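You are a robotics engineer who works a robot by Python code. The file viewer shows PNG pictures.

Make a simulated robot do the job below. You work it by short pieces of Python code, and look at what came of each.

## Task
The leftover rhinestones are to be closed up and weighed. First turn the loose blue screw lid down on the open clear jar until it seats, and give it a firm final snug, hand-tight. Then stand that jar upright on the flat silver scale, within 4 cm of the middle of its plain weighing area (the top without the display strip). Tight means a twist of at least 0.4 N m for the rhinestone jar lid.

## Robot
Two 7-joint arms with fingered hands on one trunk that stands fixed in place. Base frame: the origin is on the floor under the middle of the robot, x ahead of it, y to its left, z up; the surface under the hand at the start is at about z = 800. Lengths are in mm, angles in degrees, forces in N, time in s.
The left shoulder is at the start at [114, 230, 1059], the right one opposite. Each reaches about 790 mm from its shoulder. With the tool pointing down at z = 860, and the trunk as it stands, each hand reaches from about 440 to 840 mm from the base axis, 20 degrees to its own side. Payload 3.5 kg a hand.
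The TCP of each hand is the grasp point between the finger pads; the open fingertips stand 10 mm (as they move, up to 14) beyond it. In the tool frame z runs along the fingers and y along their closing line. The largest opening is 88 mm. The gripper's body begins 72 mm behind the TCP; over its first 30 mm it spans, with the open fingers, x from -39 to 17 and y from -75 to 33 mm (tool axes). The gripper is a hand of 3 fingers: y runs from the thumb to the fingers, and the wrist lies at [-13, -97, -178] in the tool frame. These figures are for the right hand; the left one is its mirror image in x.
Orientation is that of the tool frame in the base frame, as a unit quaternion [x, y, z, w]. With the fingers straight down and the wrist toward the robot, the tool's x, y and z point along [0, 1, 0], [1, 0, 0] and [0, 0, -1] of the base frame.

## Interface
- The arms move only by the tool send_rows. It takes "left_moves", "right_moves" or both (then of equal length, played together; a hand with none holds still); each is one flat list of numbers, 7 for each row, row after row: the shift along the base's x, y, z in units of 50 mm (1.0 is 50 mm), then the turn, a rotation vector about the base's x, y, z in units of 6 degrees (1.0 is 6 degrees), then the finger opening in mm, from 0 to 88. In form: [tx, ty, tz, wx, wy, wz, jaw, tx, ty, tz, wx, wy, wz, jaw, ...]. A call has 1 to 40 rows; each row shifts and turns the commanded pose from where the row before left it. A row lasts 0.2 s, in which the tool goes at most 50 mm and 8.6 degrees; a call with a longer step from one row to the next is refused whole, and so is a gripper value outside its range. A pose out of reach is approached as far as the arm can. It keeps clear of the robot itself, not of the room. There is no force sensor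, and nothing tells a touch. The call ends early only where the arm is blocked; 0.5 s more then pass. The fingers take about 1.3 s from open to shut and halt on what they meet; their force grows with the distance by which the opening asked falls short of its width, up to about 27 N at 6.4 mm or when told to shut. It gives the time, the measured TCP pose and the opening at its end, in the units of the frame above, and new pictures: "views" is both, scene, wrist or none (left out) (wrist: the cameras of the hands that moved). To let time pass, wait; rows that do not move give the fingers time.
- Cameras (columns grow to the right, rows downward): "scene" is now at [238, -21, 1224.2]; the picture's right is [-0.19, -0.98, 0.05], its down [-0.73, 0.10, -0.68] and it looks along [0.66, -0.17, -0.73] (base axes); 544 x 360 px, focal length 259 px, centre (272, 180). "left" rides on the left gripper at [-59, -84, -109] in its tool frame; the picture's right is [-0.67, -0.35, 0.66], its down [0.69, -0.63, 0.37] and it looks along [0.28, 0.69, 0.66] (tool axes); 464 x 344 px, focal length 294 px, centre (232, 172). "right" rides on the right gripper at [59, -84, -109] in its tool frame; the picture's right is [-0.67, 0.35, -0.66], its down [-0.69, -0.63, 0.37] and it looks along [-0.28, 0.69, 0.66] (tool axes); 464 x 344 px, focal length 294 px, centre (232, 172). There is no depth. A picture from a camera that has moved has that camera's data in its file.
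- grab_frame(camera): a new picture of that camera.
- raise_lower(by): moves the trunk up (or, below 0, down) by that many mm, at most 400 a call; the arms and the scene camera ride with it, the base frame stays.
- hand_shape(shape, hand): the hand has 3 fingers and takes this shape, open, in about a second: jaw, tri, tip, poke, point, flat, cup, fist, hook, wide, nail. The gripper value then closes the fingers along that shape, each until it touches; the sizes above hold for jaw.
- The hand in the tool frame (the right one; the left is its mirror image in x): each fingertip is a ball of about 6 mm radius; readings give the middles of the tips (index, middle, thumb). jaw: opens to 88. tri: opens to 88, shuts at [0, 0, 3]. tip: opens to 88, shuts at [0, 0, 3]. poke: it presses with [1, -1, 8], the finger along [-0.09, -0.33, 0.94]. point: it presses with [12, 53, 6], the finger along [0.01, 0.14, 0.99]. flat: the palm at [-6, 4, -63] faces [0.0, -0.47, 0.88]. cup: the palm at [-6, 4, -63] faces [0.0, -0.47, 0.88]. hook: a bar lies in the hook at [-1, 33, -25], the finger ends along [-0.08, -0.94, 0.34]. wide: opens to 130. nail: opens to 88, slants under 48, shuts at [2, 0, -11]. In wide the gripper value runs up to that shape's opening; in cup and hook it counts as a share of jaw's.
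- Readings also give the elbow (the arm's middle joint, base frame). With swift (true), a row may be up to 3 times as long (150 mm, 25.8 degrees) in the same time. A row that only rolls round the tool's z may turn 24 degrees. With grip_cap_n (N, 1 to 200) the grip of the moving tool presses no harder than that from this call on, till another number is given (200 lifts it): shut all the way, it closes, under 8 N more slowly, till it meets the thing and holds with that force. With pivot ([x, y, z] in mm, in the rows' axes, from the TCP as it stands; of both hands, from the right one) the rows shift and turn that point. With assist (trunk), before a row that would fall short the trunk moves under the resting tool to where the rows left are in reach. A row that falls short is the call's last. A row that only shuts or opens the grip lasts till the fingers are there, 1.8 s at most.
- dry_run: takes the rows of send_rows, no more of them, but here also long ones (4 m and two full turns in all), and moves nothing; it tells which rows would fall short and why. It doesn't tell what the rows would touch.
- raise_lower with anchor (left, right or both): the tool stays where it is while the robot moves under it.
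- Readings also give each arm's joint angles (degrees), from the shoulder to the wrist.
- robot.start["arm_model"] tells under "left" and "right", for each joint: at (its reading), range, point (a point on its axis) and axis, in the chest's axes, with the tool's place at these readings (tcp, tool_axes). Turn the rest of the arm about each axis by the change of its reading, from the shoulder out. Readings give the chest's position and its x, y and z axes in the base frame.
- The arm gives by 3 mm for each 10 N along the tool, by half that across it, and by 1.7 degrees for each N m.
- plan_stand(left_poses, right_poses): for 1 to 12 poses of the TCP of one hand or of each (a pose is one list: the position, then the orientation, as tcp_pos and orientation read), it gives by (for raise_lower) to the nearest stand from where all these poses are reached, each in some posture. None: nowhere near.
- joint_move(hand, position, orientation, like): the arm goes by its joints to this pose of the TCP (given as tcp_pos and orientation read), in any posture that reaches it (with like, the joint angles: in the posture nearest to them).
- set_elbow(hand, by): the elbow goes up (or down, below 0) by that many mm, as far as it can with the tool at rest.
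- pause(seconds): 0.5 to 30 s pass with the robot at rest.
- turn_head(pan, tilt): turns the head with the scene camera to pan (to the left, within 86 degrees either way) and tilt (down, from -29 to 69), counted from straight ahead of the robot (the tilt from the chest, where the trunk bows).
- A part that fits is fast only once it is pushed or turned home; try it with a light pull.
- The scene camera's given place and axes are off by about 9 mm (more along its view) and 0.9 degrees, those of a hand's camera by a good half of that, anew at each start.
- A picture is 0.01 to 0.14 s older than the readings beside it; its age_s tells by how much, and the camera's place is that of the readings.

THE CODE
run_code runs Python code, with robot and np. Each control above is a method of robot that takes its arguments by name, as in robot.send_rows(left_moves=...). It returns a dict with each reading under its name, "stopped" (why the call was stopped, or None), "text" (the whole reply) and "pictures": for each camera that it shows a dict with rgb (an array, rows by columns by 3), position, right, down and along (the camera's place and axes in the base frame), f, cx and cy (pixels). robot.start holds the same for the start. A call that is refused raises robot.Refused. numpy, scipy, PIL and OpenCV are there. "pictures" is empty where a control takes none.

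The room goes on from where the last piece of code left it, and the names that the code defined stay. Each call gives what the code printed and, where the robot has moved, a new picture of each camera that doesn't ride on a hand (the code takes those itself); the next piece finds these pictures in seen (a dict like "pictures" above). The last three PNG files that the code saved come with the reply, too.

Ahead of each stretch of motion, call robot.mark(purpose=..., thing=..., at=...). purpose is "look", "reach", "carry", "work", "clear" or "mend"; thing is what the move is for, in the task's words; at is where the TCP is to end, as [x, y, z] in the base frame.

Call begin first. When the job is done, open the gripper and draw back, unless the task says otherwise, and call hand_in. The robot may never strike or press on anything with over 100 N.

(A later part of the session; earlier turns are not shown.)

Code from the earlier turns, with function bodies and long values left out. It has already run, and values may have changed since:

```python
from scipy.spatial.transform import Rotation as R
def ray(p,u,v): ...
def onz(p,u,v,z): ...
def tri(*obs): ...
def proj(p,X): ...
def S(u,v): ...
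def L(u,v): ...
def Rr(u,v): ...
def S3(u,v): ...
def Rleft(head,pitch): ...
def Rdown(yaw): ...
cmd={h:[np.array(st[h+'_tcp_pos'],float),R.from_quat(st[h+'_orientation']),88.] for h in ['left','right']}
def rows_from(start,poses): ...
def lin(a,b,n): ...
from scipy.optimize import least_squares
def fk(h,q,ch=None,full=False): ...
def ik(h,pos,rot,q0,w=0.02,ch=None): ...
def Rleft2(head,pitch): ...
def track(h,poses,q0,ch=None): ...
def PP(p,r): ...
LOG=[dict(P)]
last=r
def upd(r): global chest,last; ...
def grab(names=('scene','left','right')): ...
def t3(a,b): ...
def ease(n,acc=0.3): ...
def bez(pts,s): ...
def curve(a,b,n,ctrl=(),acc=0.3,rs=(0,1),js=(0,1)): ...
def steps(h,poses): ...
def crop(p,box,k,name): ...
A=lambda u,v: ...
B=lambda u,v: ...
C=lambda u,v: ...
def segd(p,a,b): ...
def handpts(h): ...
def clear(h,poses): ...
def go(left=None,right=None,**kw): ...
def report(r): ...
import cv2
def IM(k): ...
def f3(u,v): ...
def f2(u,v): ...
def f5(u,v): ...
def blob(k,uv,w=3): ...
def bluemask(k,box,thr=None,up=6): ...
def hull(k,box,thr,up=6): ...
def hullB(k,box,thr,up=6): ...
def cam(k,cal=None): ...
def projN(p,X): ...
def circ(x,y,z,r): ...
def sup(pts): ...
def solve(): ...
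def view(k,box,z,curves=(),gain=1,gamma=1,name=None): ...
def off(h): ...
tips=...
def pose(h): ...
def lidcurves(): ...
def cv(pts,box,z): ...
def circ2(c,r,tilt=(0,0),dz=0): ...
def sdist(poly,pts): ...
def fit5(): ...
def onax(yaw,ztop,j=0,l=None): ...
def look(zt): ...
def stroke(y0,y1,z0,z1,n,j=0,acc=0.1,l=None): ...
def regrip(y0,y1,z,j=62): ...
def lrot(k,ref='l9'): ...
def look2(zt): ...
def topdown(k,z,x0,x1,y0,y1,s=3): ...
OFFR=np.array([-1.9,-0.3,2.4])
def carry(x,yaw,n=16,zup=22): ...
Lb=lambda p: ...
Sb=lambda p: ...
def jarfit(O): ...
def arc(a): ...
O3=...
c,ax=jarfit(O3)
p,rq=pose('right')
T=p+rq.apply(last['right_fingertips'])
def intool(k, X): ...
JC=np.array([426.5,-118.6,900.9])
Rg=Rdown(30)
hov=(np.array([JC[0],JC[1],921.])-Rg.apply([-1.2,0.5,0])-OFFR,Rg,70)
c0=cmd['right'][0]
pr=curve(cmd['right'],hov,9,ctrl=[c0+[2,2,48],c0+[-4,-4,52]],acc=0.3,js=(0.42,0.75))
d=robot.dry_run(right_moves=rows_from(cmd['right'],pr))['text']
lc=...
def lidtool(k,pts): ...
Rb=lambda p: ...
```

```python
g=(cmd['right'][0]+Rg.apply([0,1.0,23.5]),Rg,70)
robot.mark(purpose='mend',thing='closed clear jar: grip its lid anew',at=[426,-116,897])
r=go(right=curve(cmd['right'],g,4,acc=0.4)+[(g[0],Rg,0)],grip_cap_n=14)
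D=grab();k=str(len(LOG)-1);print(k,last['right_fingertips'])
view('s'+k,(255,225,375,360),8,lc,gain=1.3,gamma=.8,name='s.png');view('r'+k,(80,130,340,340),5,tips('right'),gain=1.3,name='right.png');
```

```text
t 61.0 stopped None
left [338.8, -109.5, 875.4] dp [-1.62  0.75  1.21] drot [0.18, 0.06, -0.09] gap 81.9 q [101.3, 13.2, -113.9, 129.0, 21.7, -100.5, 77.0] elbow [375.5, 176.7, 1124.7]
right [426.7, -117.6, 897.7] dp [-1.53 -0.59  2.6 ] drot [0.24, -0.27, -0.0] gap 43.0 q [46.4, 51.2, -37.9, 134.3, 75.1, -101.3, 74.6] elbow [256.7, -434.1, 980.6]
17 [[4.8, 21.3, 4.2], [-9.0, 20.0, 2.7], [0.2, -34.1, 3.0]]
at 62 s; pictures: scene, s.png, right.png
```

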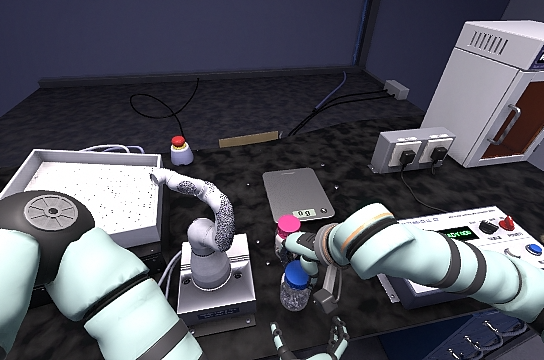

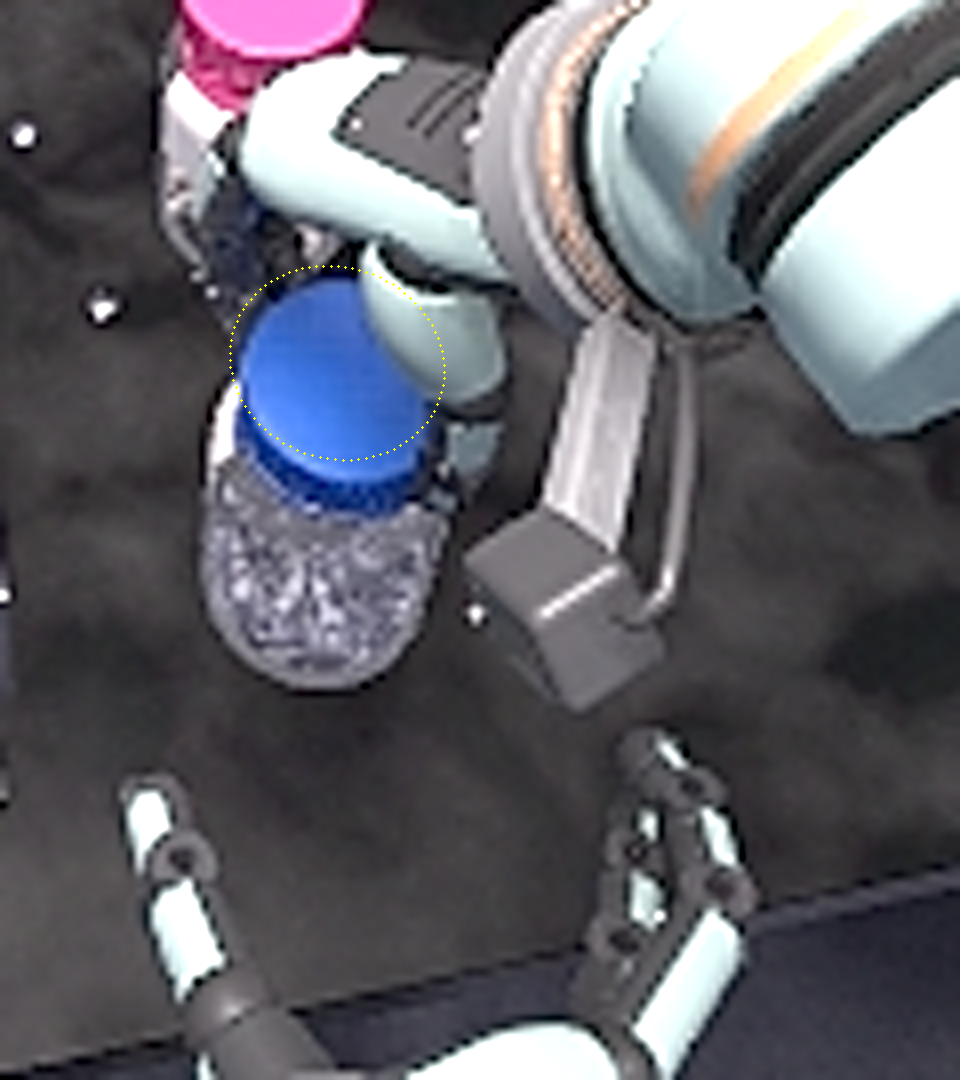

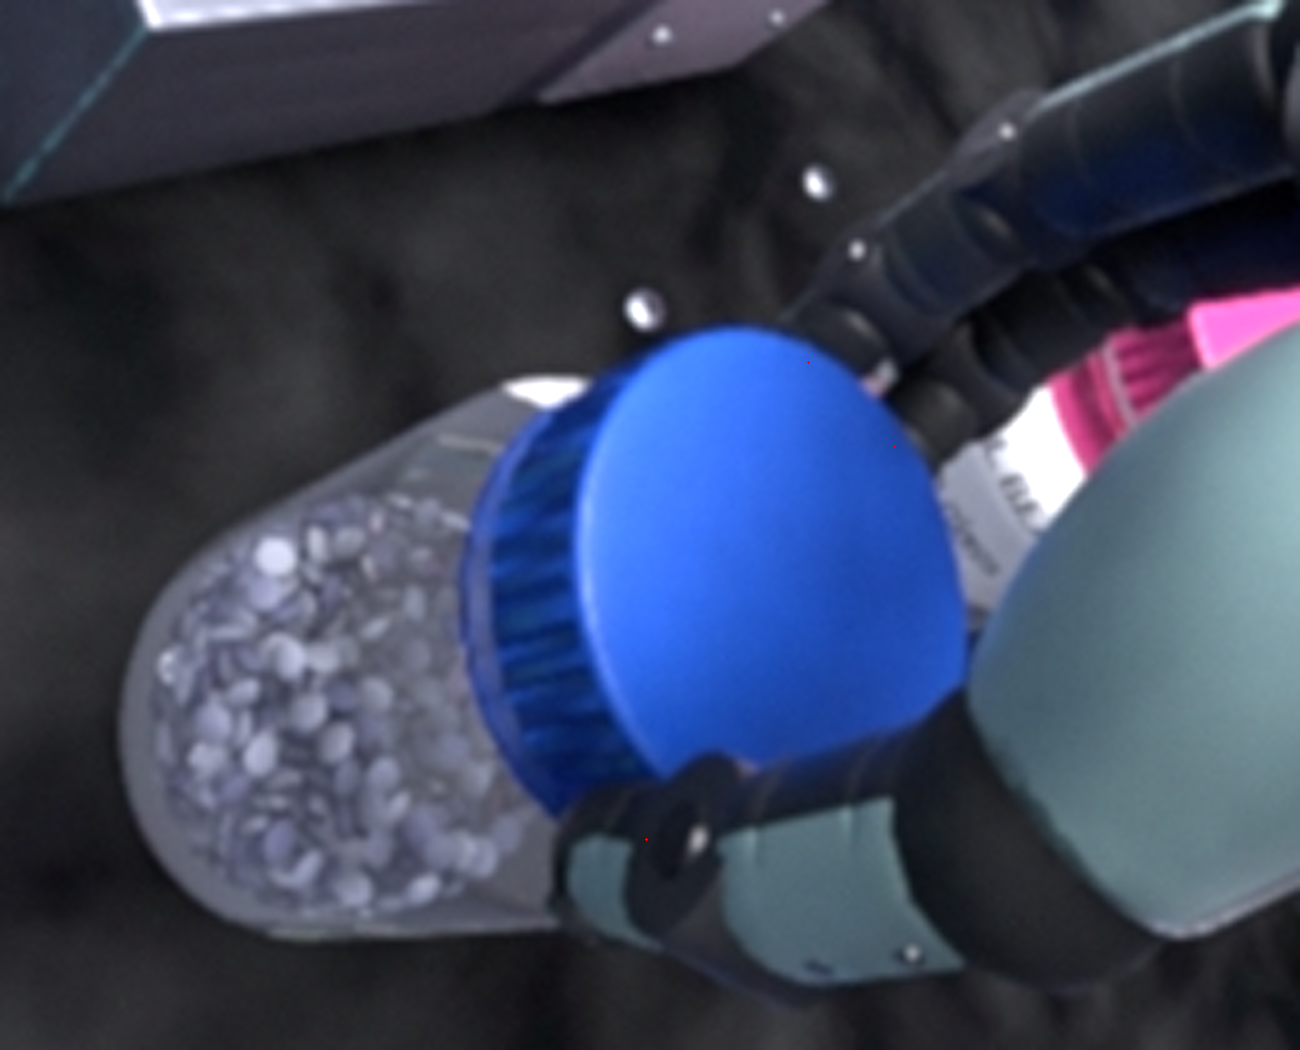

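```python
pts17=Rb([(574,560),(585,465),(630,385),(690,336),(740,326),(810,345),(880,400),(935,480),(958,560),(967,640),(592,660),(630,735)])
t17=lidtool('r17',pts17)
O4=[('r17','lidtop',pts17),('s17','lidtop',Sb([(335,277),(275,300),(241,370),(262,440),(315,475),(360,481),(410,465)])),('r17','side',Rb([(250,512),(350,462),(450,412),(340,938),(440,934),(540,930)])),('s17','side',Sb([(207,470),(201,540),(444,545),(432,600)]))]
c,ax=jarfit(O4)
D=grab();k=str(len(LOG)-1)
a=cv2.cvtColor(IM('r17')['rgb'],cv2.COLOR_RGB2GRAY);b=cv2.cvtColor(IM('r'+k)['rgb'],cv2.COLOR_RGB2GRAY)
for box in [(110,220,170,315),(175,200,270,290)]:
    m=np.zeros_like(a);m[box[1]:box[3],box[0]:box[2]]=255
    pp=cv2.goodFeaturesToTrack(a,20,0.05,4,mask=m);q,_,_=cv2.calcOpticalFlowPyrLK(a,b,pp,None,winSize=(11,11));print(np.median((q-pp)[:,0],0))
view('l'+k,(150,180,400,344),6,gain=1.5,gamma=.8,name='left.png');
```

```text
r17 world [ 417.86 -120.53  902.97] tool [ 0.34 -7.55 -5.54] rms 0.51
r17 lidtop 0.11 0.35
s17 lidtop 0.01 0.79
r17 side -0.03 0.62
s17 side -0.01 0.59
lid top [ 420.49 -120.32  900.21] axis [-0.04 -0.01  1.  ] tilt 2.4243632428558586 base [ 424.71 -119.53  798.8 ]
[-0.07  0.26]
[-0.02 -0.11]
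at 64 s; pictures: left.png
```

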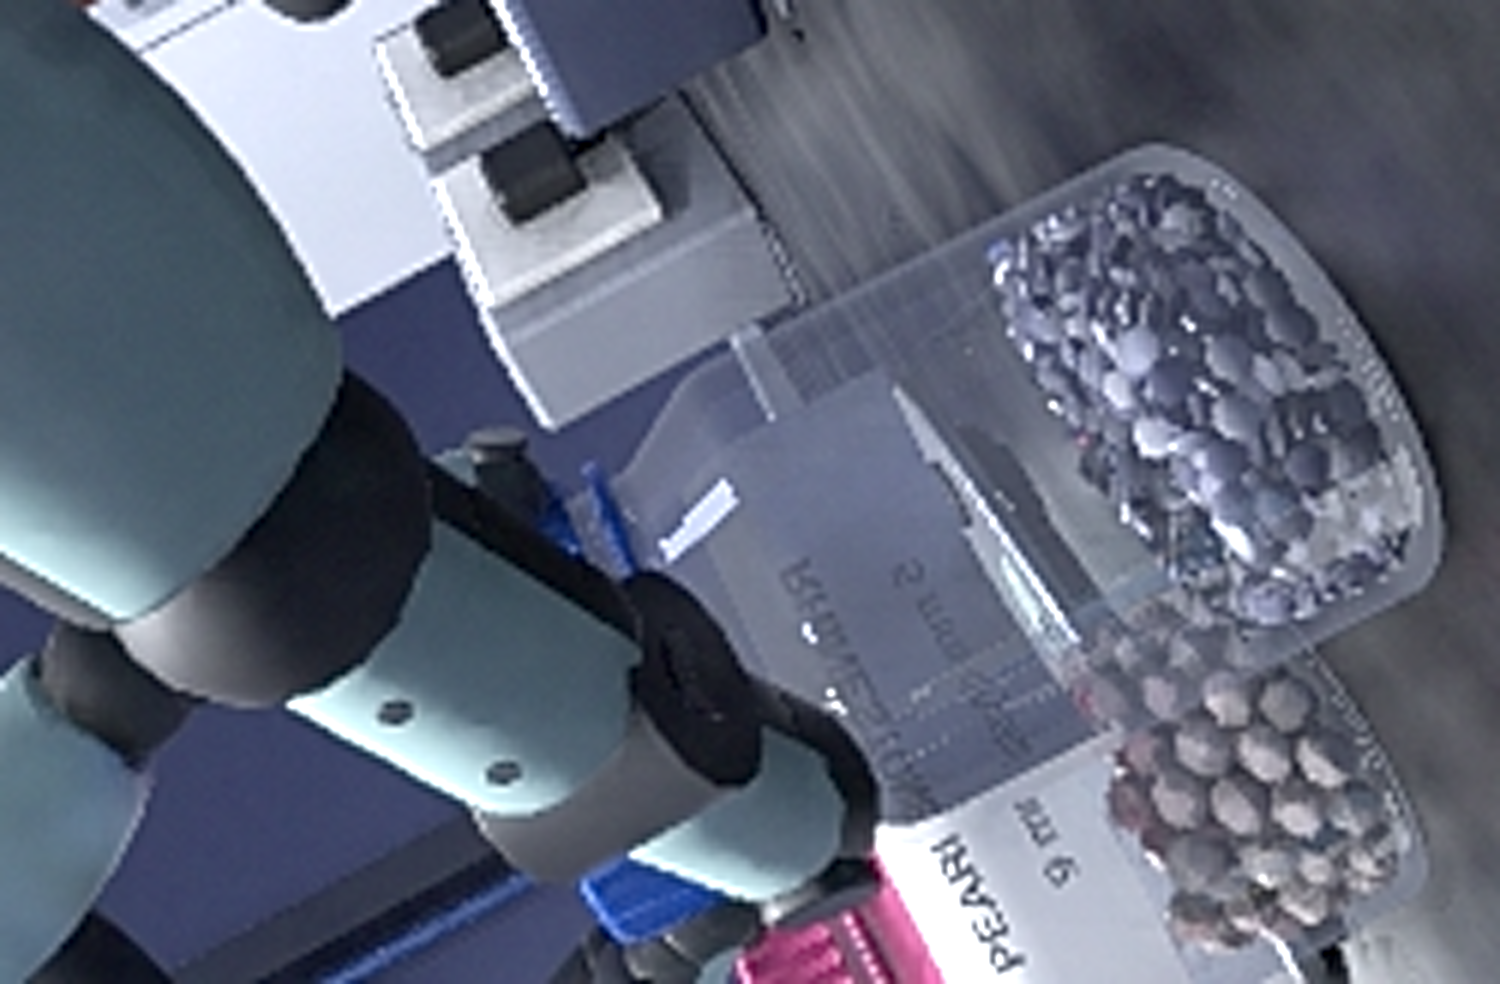

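```python
Rs=Rdown(15);lt2=np.array([-0.5,-6,0]);c0=cmd['right'][0].copy();zTable=c0[2]
end=np.array([740,-201,0])-Rs.apply(lt2)-OFFR;end[2]=zTable+19+16
pr=curve(cmd['right'],(end,Rs,0),20,ctrl=[c0+[-3,-8,72],(455,-290,960),(640,-212,962)],acc=0.3)
for p,r_,_ in pr:
    j=p+OFFR+r_.apply(lt2);print(j.round(),'bottom',round(p[2]-zTable+799.3),'to pink',np.linalg.norm(j[:2]-[538,-131]).round())
d=robot.dry_run(right_moves=rows_from(cmd['right'],pr+[(end-[0,0,18],Rs,0)]))['text'];print(d)
if d.startswith('every'):
    robot.mark(purpose='carry',thing='closed rhinestone jar, to the scale',at=[745,-199,933])
    r=go(right=pr);D=grab();k=str(len(LOG)-1);print(k,last['right_fingertips'])
    tg=[(circ(741,-201,818.3,30),(255,255,0))]
    view('s'+k,(240,110,380,250),7,tg,name='s.png');view('r'+k,(0,0,464,344),3,tg,name='right.png');
```

```text
[ 421. -122.  902.] bottom 804 to pink 117.0
[ 421. -125.  911.] bottom 813 to pink 117.0
[ 423. -132.  922.] bottom 824 to pink 115.0
[ 427. -145.  934.] bottom 836 to pink 112.0
[ 435. -163.  944.] bottom 846 to pink 107.0
[ 451. -183.  952.] bottom 853 to pink 102.0
[ 470. -200.  956.] bottom 858 to pink 96.0
[ 493. -212.  958.] bottom 860 to pink 93.0
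[ 518. -220.  959.] bottom 861 to pink 91.0
[ 544. -224.  959.] bottom 860 to pink 94.0
[ 571. -226.  957.] bottom 859 to pink 100.0
[ 597. -225.  956.] bottom 857 to pink 111.0
[ 623. -222.  953.] bottom 855 to pink 124.0
[ 649. -218.  950.] bottom 852 to pink 141.0
[ 674. -213.  947.] bottom 848 to pink 159.0
[ 696. -209.  943.] bottom 845 to pink 176.0
[ 714. -205.  939.] bottom 841 to pink 191.0
[ 727. -203.  936.] bottom 838 to pink 202.0
[ 735. -202.  934.] bottom 836 to pink 210.0
[ 740. -201.  932.] bottom 834 to pink 214.0
every row is in reach
right fingertips at the last pose, as now bent (base frame): [[765.0, -188.0, 911.0], [768.0, -203.0, 910.0], [713.0, -207.0, 910.0]]
t 70.9 stopped None
left [338.9, -109.3, 875.4] dp [-1.52  0.95  1.21] drot [0.18, 0.06, -0.09] gap 81.9 q [101.3, 13.2, -113.6, 129.3, 22.1, -100.9, 76.9] elbow [377.4, 173.2, 1122.8]
right [745.7, -196.5, 931.3] dp [-1.87  2.16  1.2 ] drot [-0.05, -0.25, 0.27] gap 40.7 q [80.2, 29.9, -31.0, 41.0, 71.8, -75.3, 22.4] elbow [372.3, -294.0, 1071.9]
19 [[4.8, 20.7, 3.3], [-7.5, 18.8, 3.3], [0.2, -34.1, 3.0]]
at 72 s; pictures: scene, s.png, right.png
```

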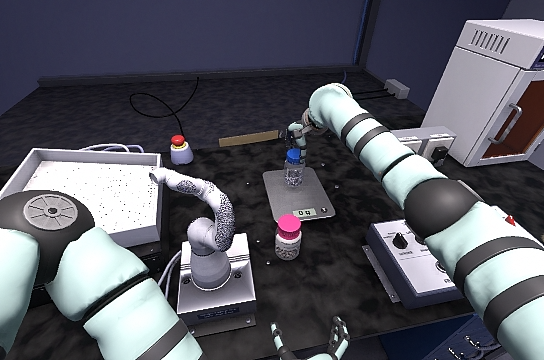

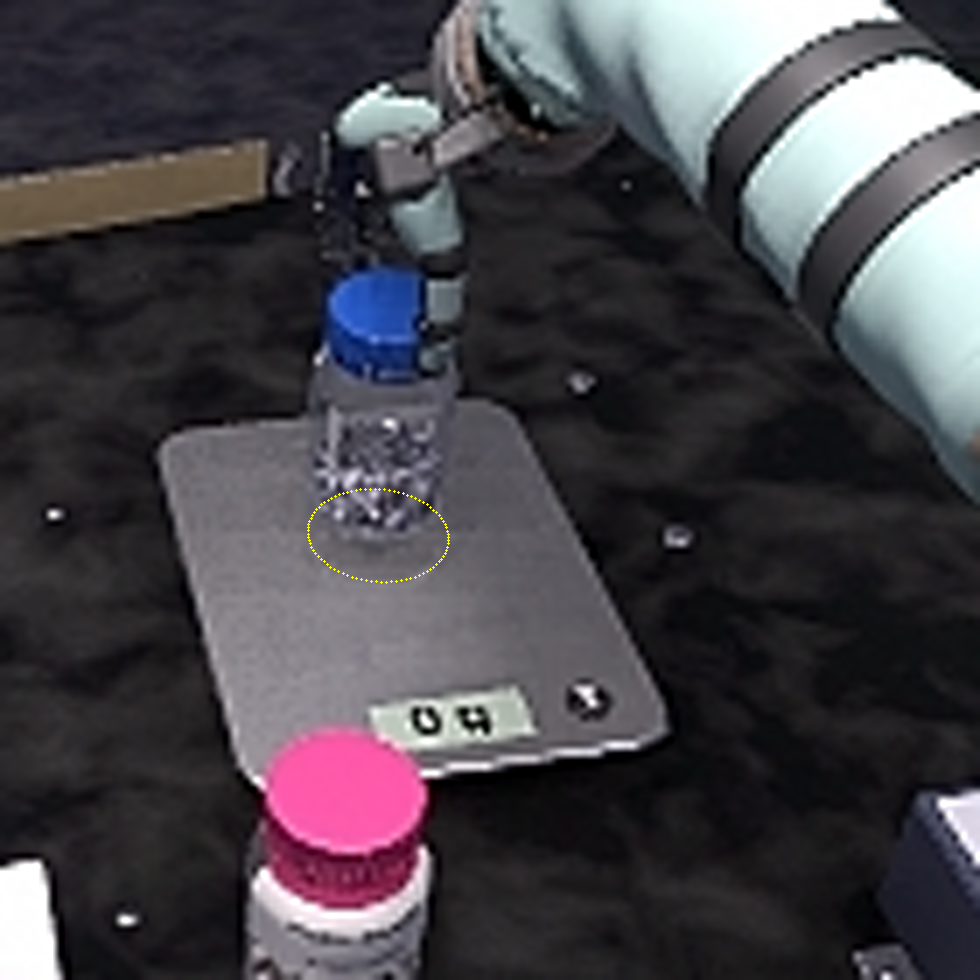

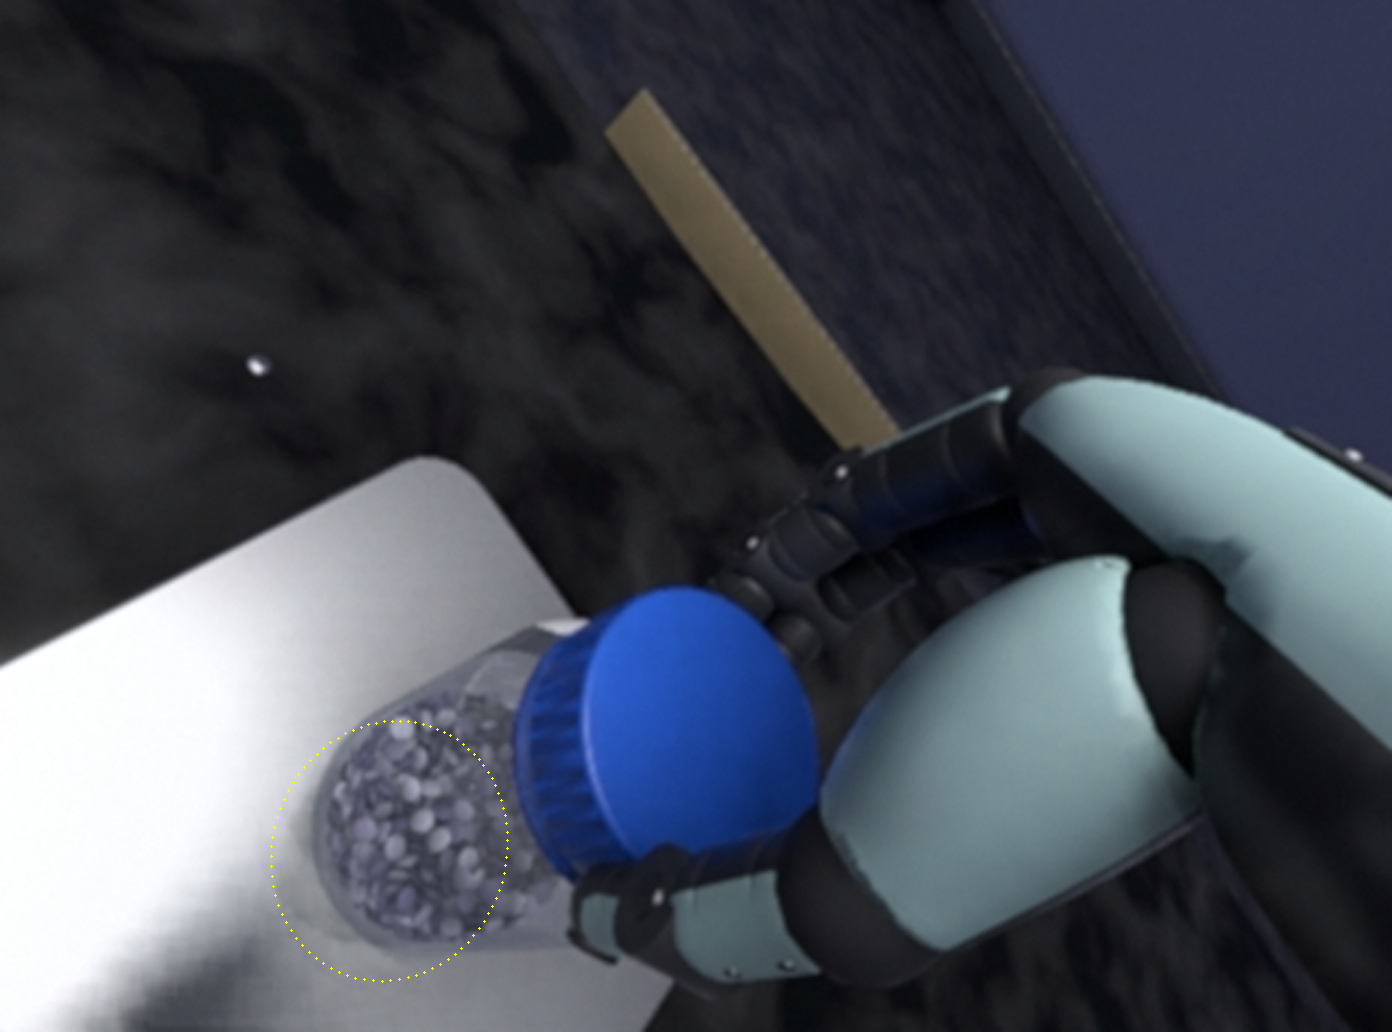

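```python
robot.mark(purpose='carry',thing='closed rhinestone jar, onto the scale',at=[745,-197,915])
c0=cmd['right'][0].copy()
r=go(right=[(c0-[0,0,dz],Rs,0) for dz in (3,8,12,14.5,16,16.8)]);D=grab();k=str(len(LOG)-1);print(k,last['right_fingertips'])
view('s'+k,(240,110,380,250),7,tg,name='s.png');view('r'+k,(0,0,464,344),3,tg,name='right.png');
```

```text
t 73.8 stopped None
left [338.9, -109.3, 875.4] dp [-1.52  0.95  1.21] drot [0.18, 0.06, -0.09] gap 81.9 q [101.3, 13.3, -113.6, 129.3, 22.1, -100.9, 76.9] elbow [377.4, 173.2, 1122.8]
right [746.7, -197.9, 916.0] dp [-0.87  0.76  2.7 ] drot [-0.05, -0.25, 0.27] gap 40.7 q [79.0, 29.4, -31.2, 40.4, 70.9, -73.2, 21.4] elbow [370.6, -291.1, 1065.4]
20 [[4.8, 20.7, 3.3], [-7.5, 18.8, 3.3], [0.2, -34.1, 3.0]]
at 75 s; pictures: scene, s.png, right.png
```

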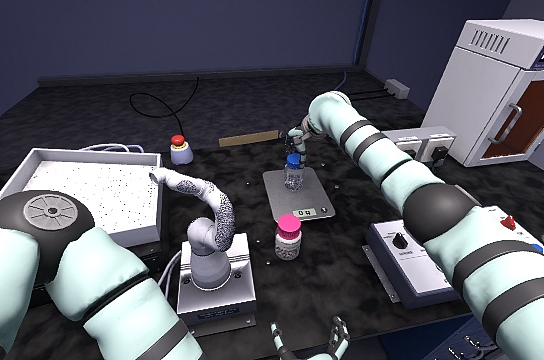

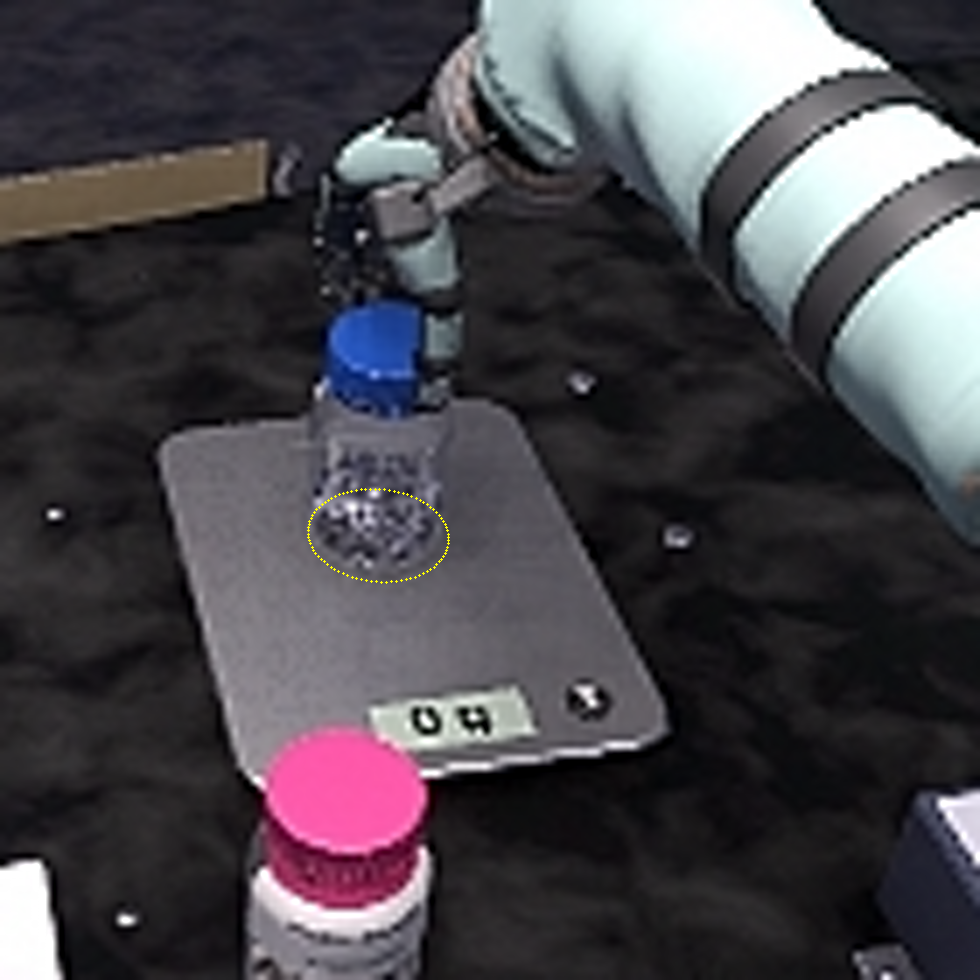

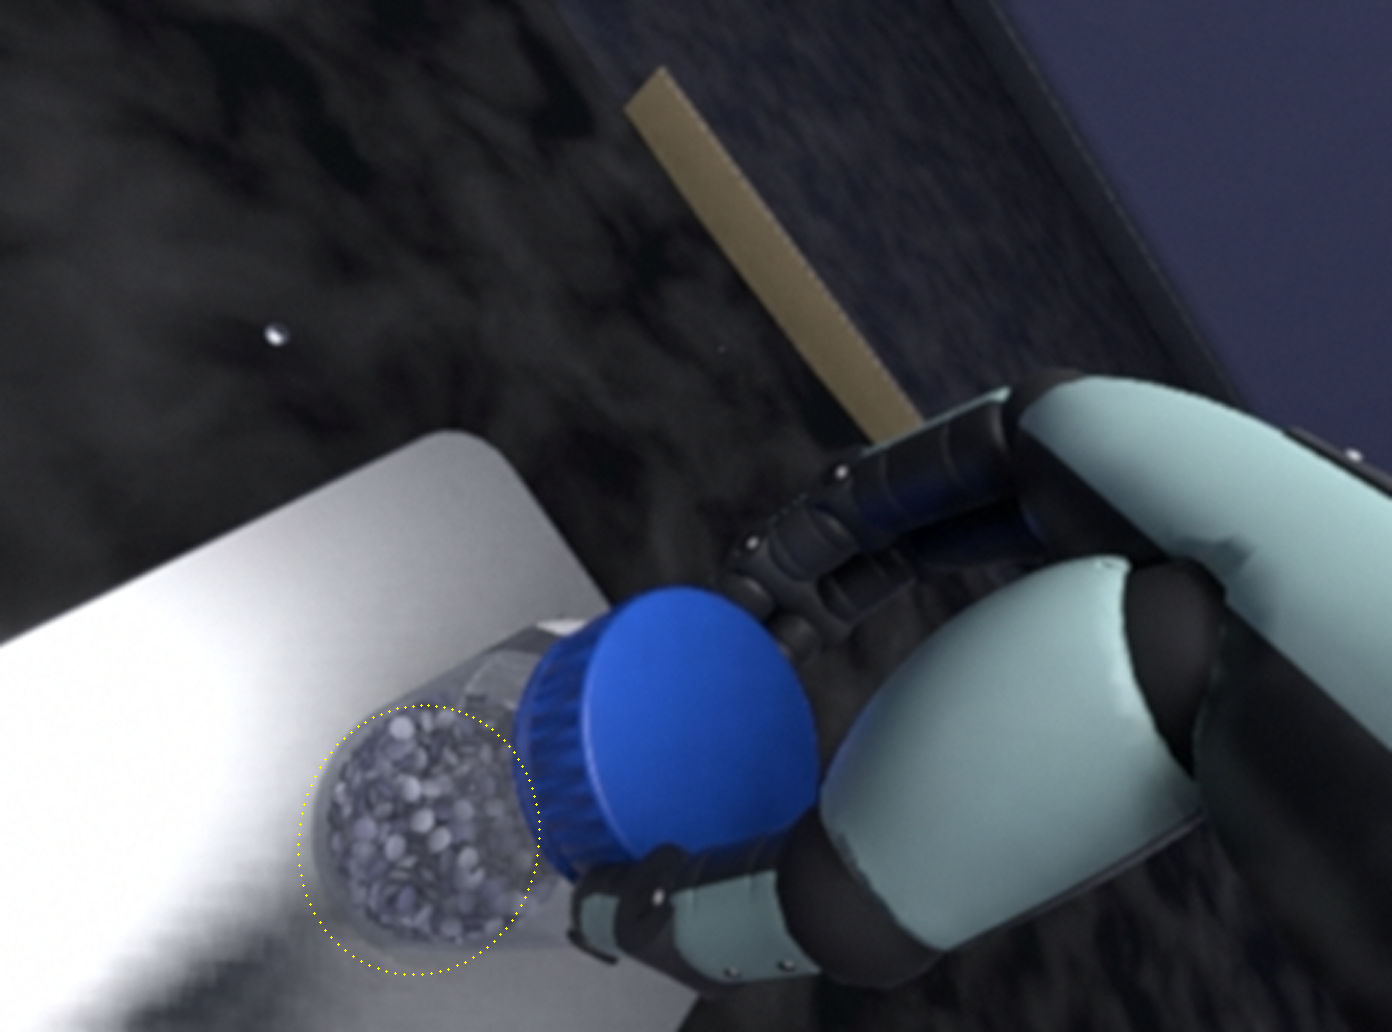

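```python
def flow(k0,k1,boxes):
    a=cv2.cvtColor(IM(k0)['rgb'],cv2.COLOR_RGB2GRAY);b=cv2.cvtColor(IM(k1)['rgb'],cv2.COLOR_RGB2GRAY)
    for box in boxes:
        m=np.zeros_like(a);m[box[1]:box[3],box[0]:box[2]]=255
        pp=cv2.goodFeaturesToTrack(a,12,0.2,4,mask=m);q,_,_=cv2.calcOpticalFlowPyrLK(a,b,pp,None,winSize=(11,11));print(k0,k1,box,np.median((q-pp)[:,0],0))
flow('r19','r20',[(112,235,165,310)])
c0=cmd['right'][0].copy()
r=go(right=[(c0-[0,0,dz],Rs,0) for dz in (1.3,2.5)]);D=grab();k=str(len(LOG)-1);print(k,last['right_fingertips'])
flow('r20','r'+k,[(112,235,165,310),(85,104,99,118)])
view('s'+k,(240,110,380,250),7,tg,name='s.png');
```

```text
r19 r20 (112, 235, 165, 310) [-0.03  0.07]
t 77.4 stopped None
left [338.7, -109.2, 875.5] dp [-1.72  1.05  1.31] drot [0.18, 0.06, -0.09] gap 81.9 q [101.3, 13.3, -113.6, 129.3, 22.1, -100.8, 76.9] elbow [377.4, 173.2, 1122.8]
right [745.5, -198.0, 914.6] dp [-2.07  0.66  3.8 ] drot [0.11, -0.23, 0.21] gap 40.7 q [78.9, 29.3, -31.2, 40.3, 70.8, -73.0, 21.3] elbow [370.6, -291.1, 1065.4]
21 [[4.8, 20.7, 3.3], [-7.5, 18.8, 3.3], [0.2, -34.1, 3.0]]
r20 r21 (112, 235, 165, 310) [0.1  0.43]
r20 r21 (85, 104, 99, 118) [ 1.18 -0.61]
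at 78 s; pictures: scene, s.png
```

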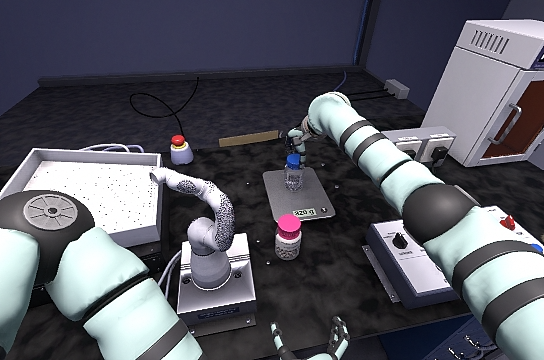

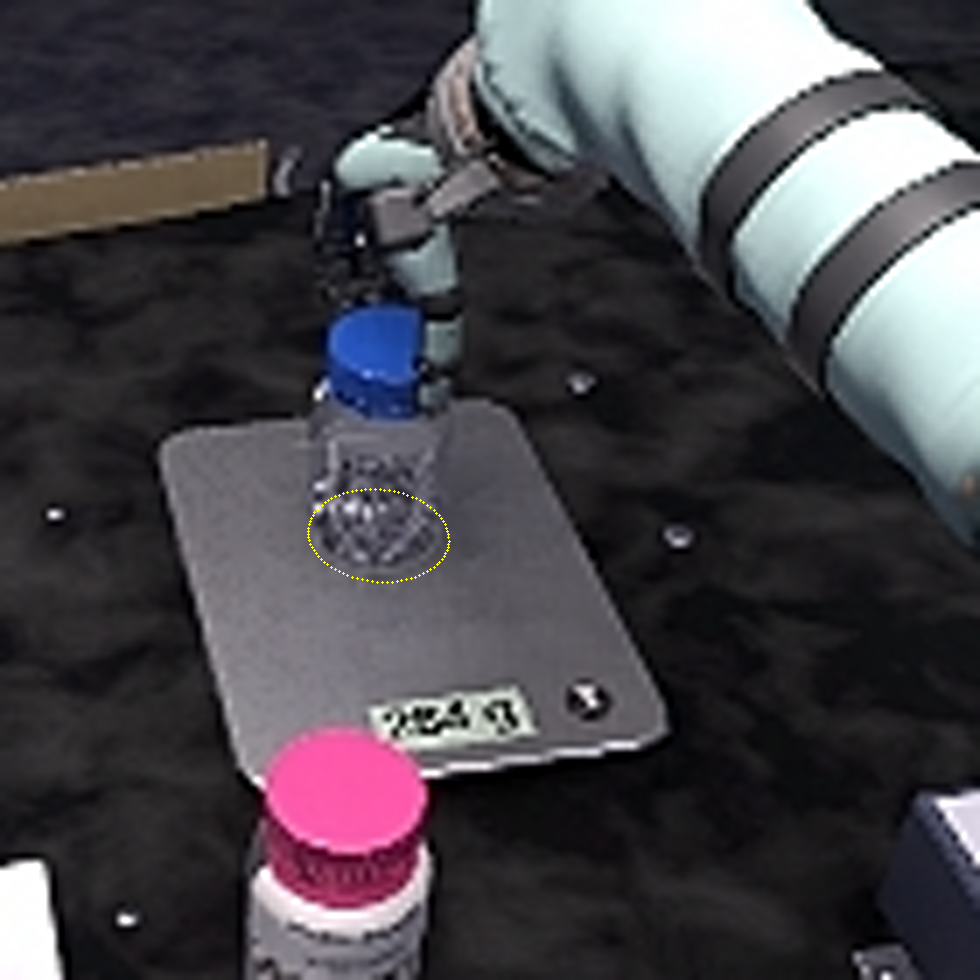

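```python
c0=cmd['right'][0].copy();s_=(c0,Rs,82)
pr=[s_]+curve(s_,(c0+[-85,-50,115],Rs,88),9,ctrl=[c0+[-3,0,75],c0+[-15,-10,105]],acc=0.35)
for q in pr: print(q[0]-c0)
d=robot.dry_run(right_moves=rows_from(cmd['right'],pr))['text'];print(d)
if d.startswith('every'):
    robot.mark(purpose='clear',thing='closed rhinestone jar on the scale',at=[661,-248,1028])
    r=go(right=pr);D=grab();k=str(len(LOG)-1)
    view('s'+k,(240,130,380,270),7,tg,name='s.png');view('r'+k,(0,0,464,344),3,tg,name='right.png');view('l'+k,(200,200,400,344),6,gain=1.5,gamma=.8,name='left.png')
```

```text
[0. 0. 0.]
[-0.31 -0.03  6.93]
[-1.31 -0.36 22.35]
[-4.3  -1.95 46.06]
[-11.64  -6.45  71.37]
[-25.94 -15.26  92.02]
[-45.98 -27.31 104.92]
[-65.85 -38.97 111.41]
[-79.03 -46.58 114.07]
[-85. -50. 115.]
every row is in reach
right fingertips at the last pose, as now bent (base frame): [[680.0, -238.0, 1024.0], [682.0, -253.0, 1024.0], [628.0, -257.0, 1024.0]]
t 84.4 stopped None
left [338.8, -109.5, 875.5] dp [-1.62  0.75  1.31] drot [0.18, 0.06, -0.09] gap 81.9 q [101.4, 13.3, -113.7, 129.3, 22.0, -100.8, 76.9] elbow [376.4, 175.6, 1119.0]
right [660.0, -249.6, 1029.2] dp [-2.57 -0.94  3.4 ] drot [0.02, -0.16, 0.27] gap 84.9 q [71.8, 47.8, -23.9, 77.6, 87.6, -101.7, 44.7] elbow [334.4, -390.1, 1077.0]
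at 85 s; pictures: scene, s.png, right.png, left.png
```

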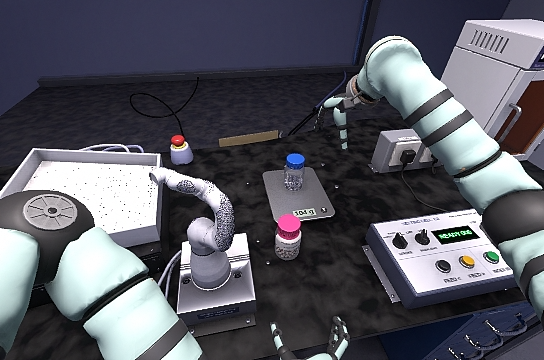

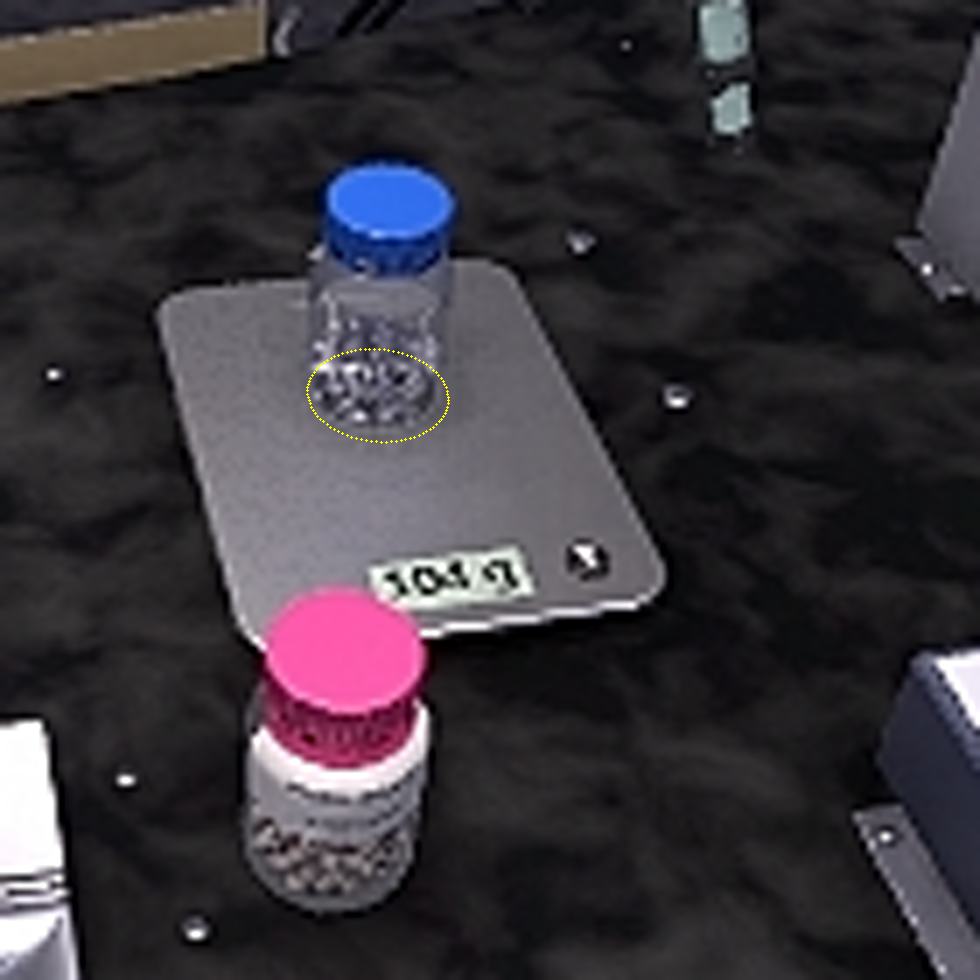

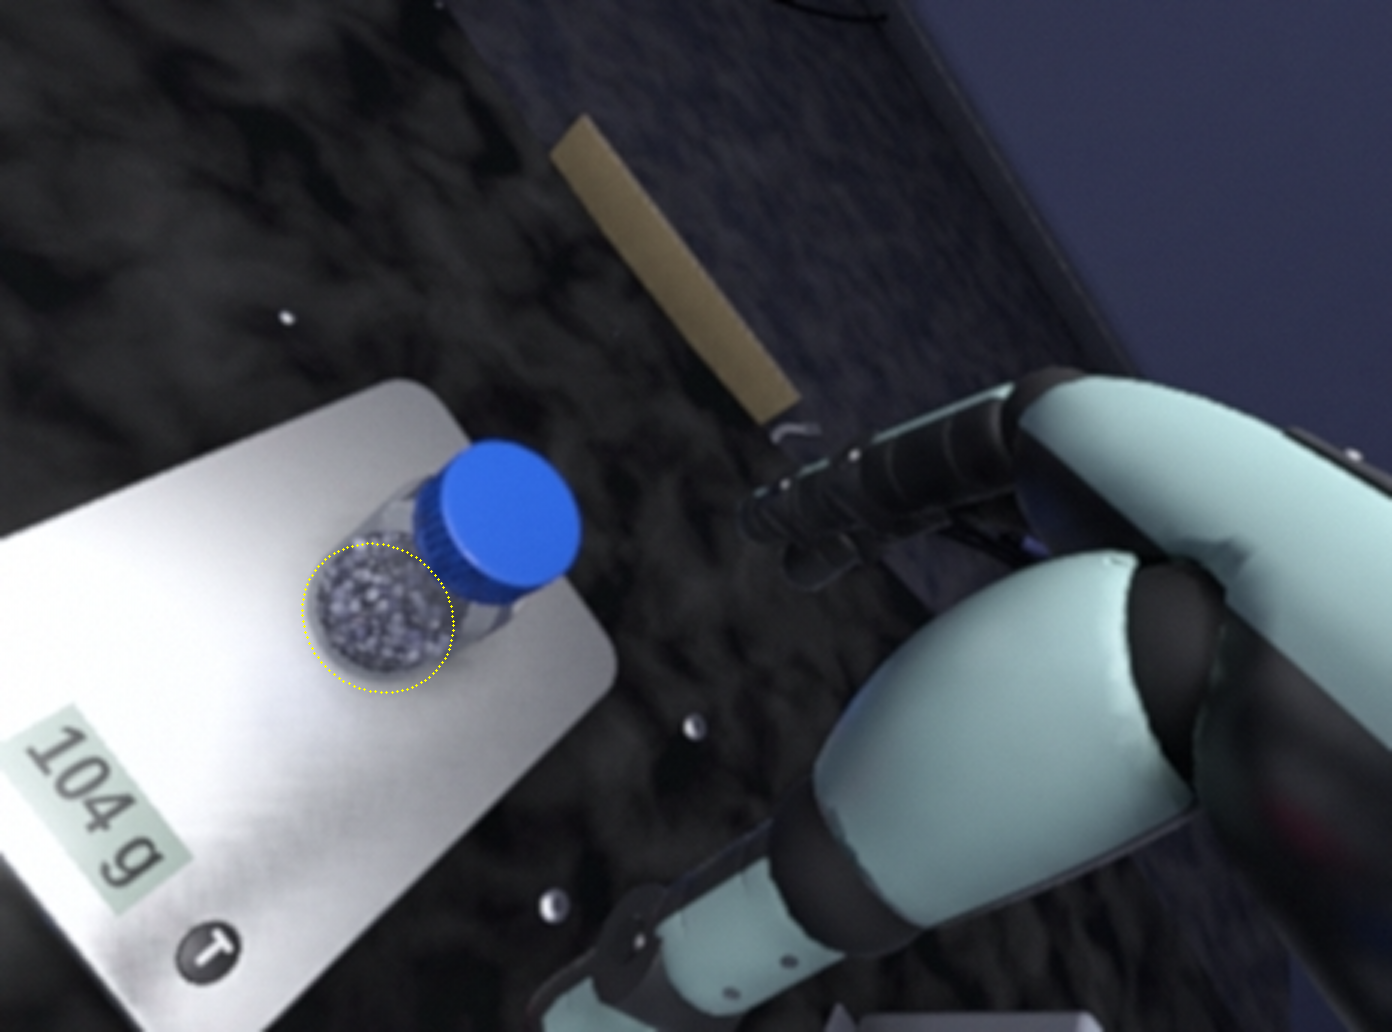

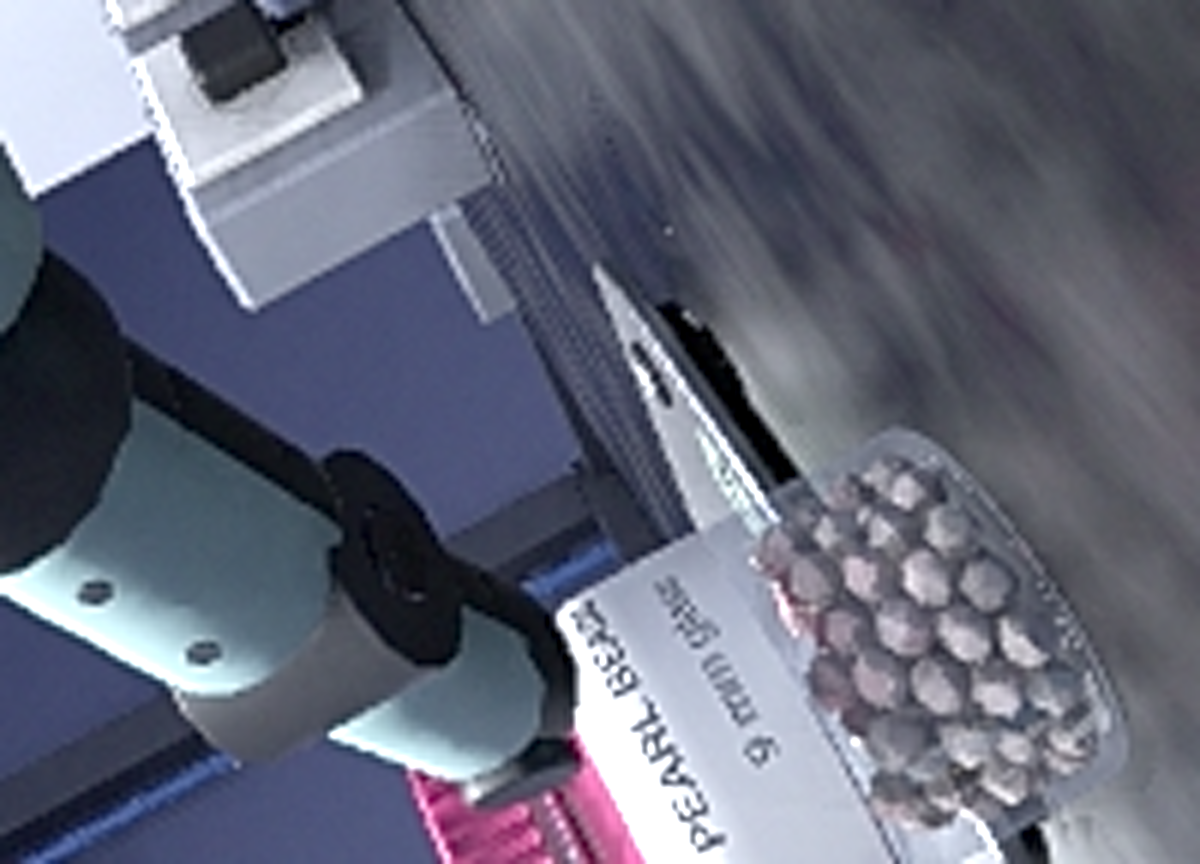

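Request:
hand_in()

```text
Handed in.
```

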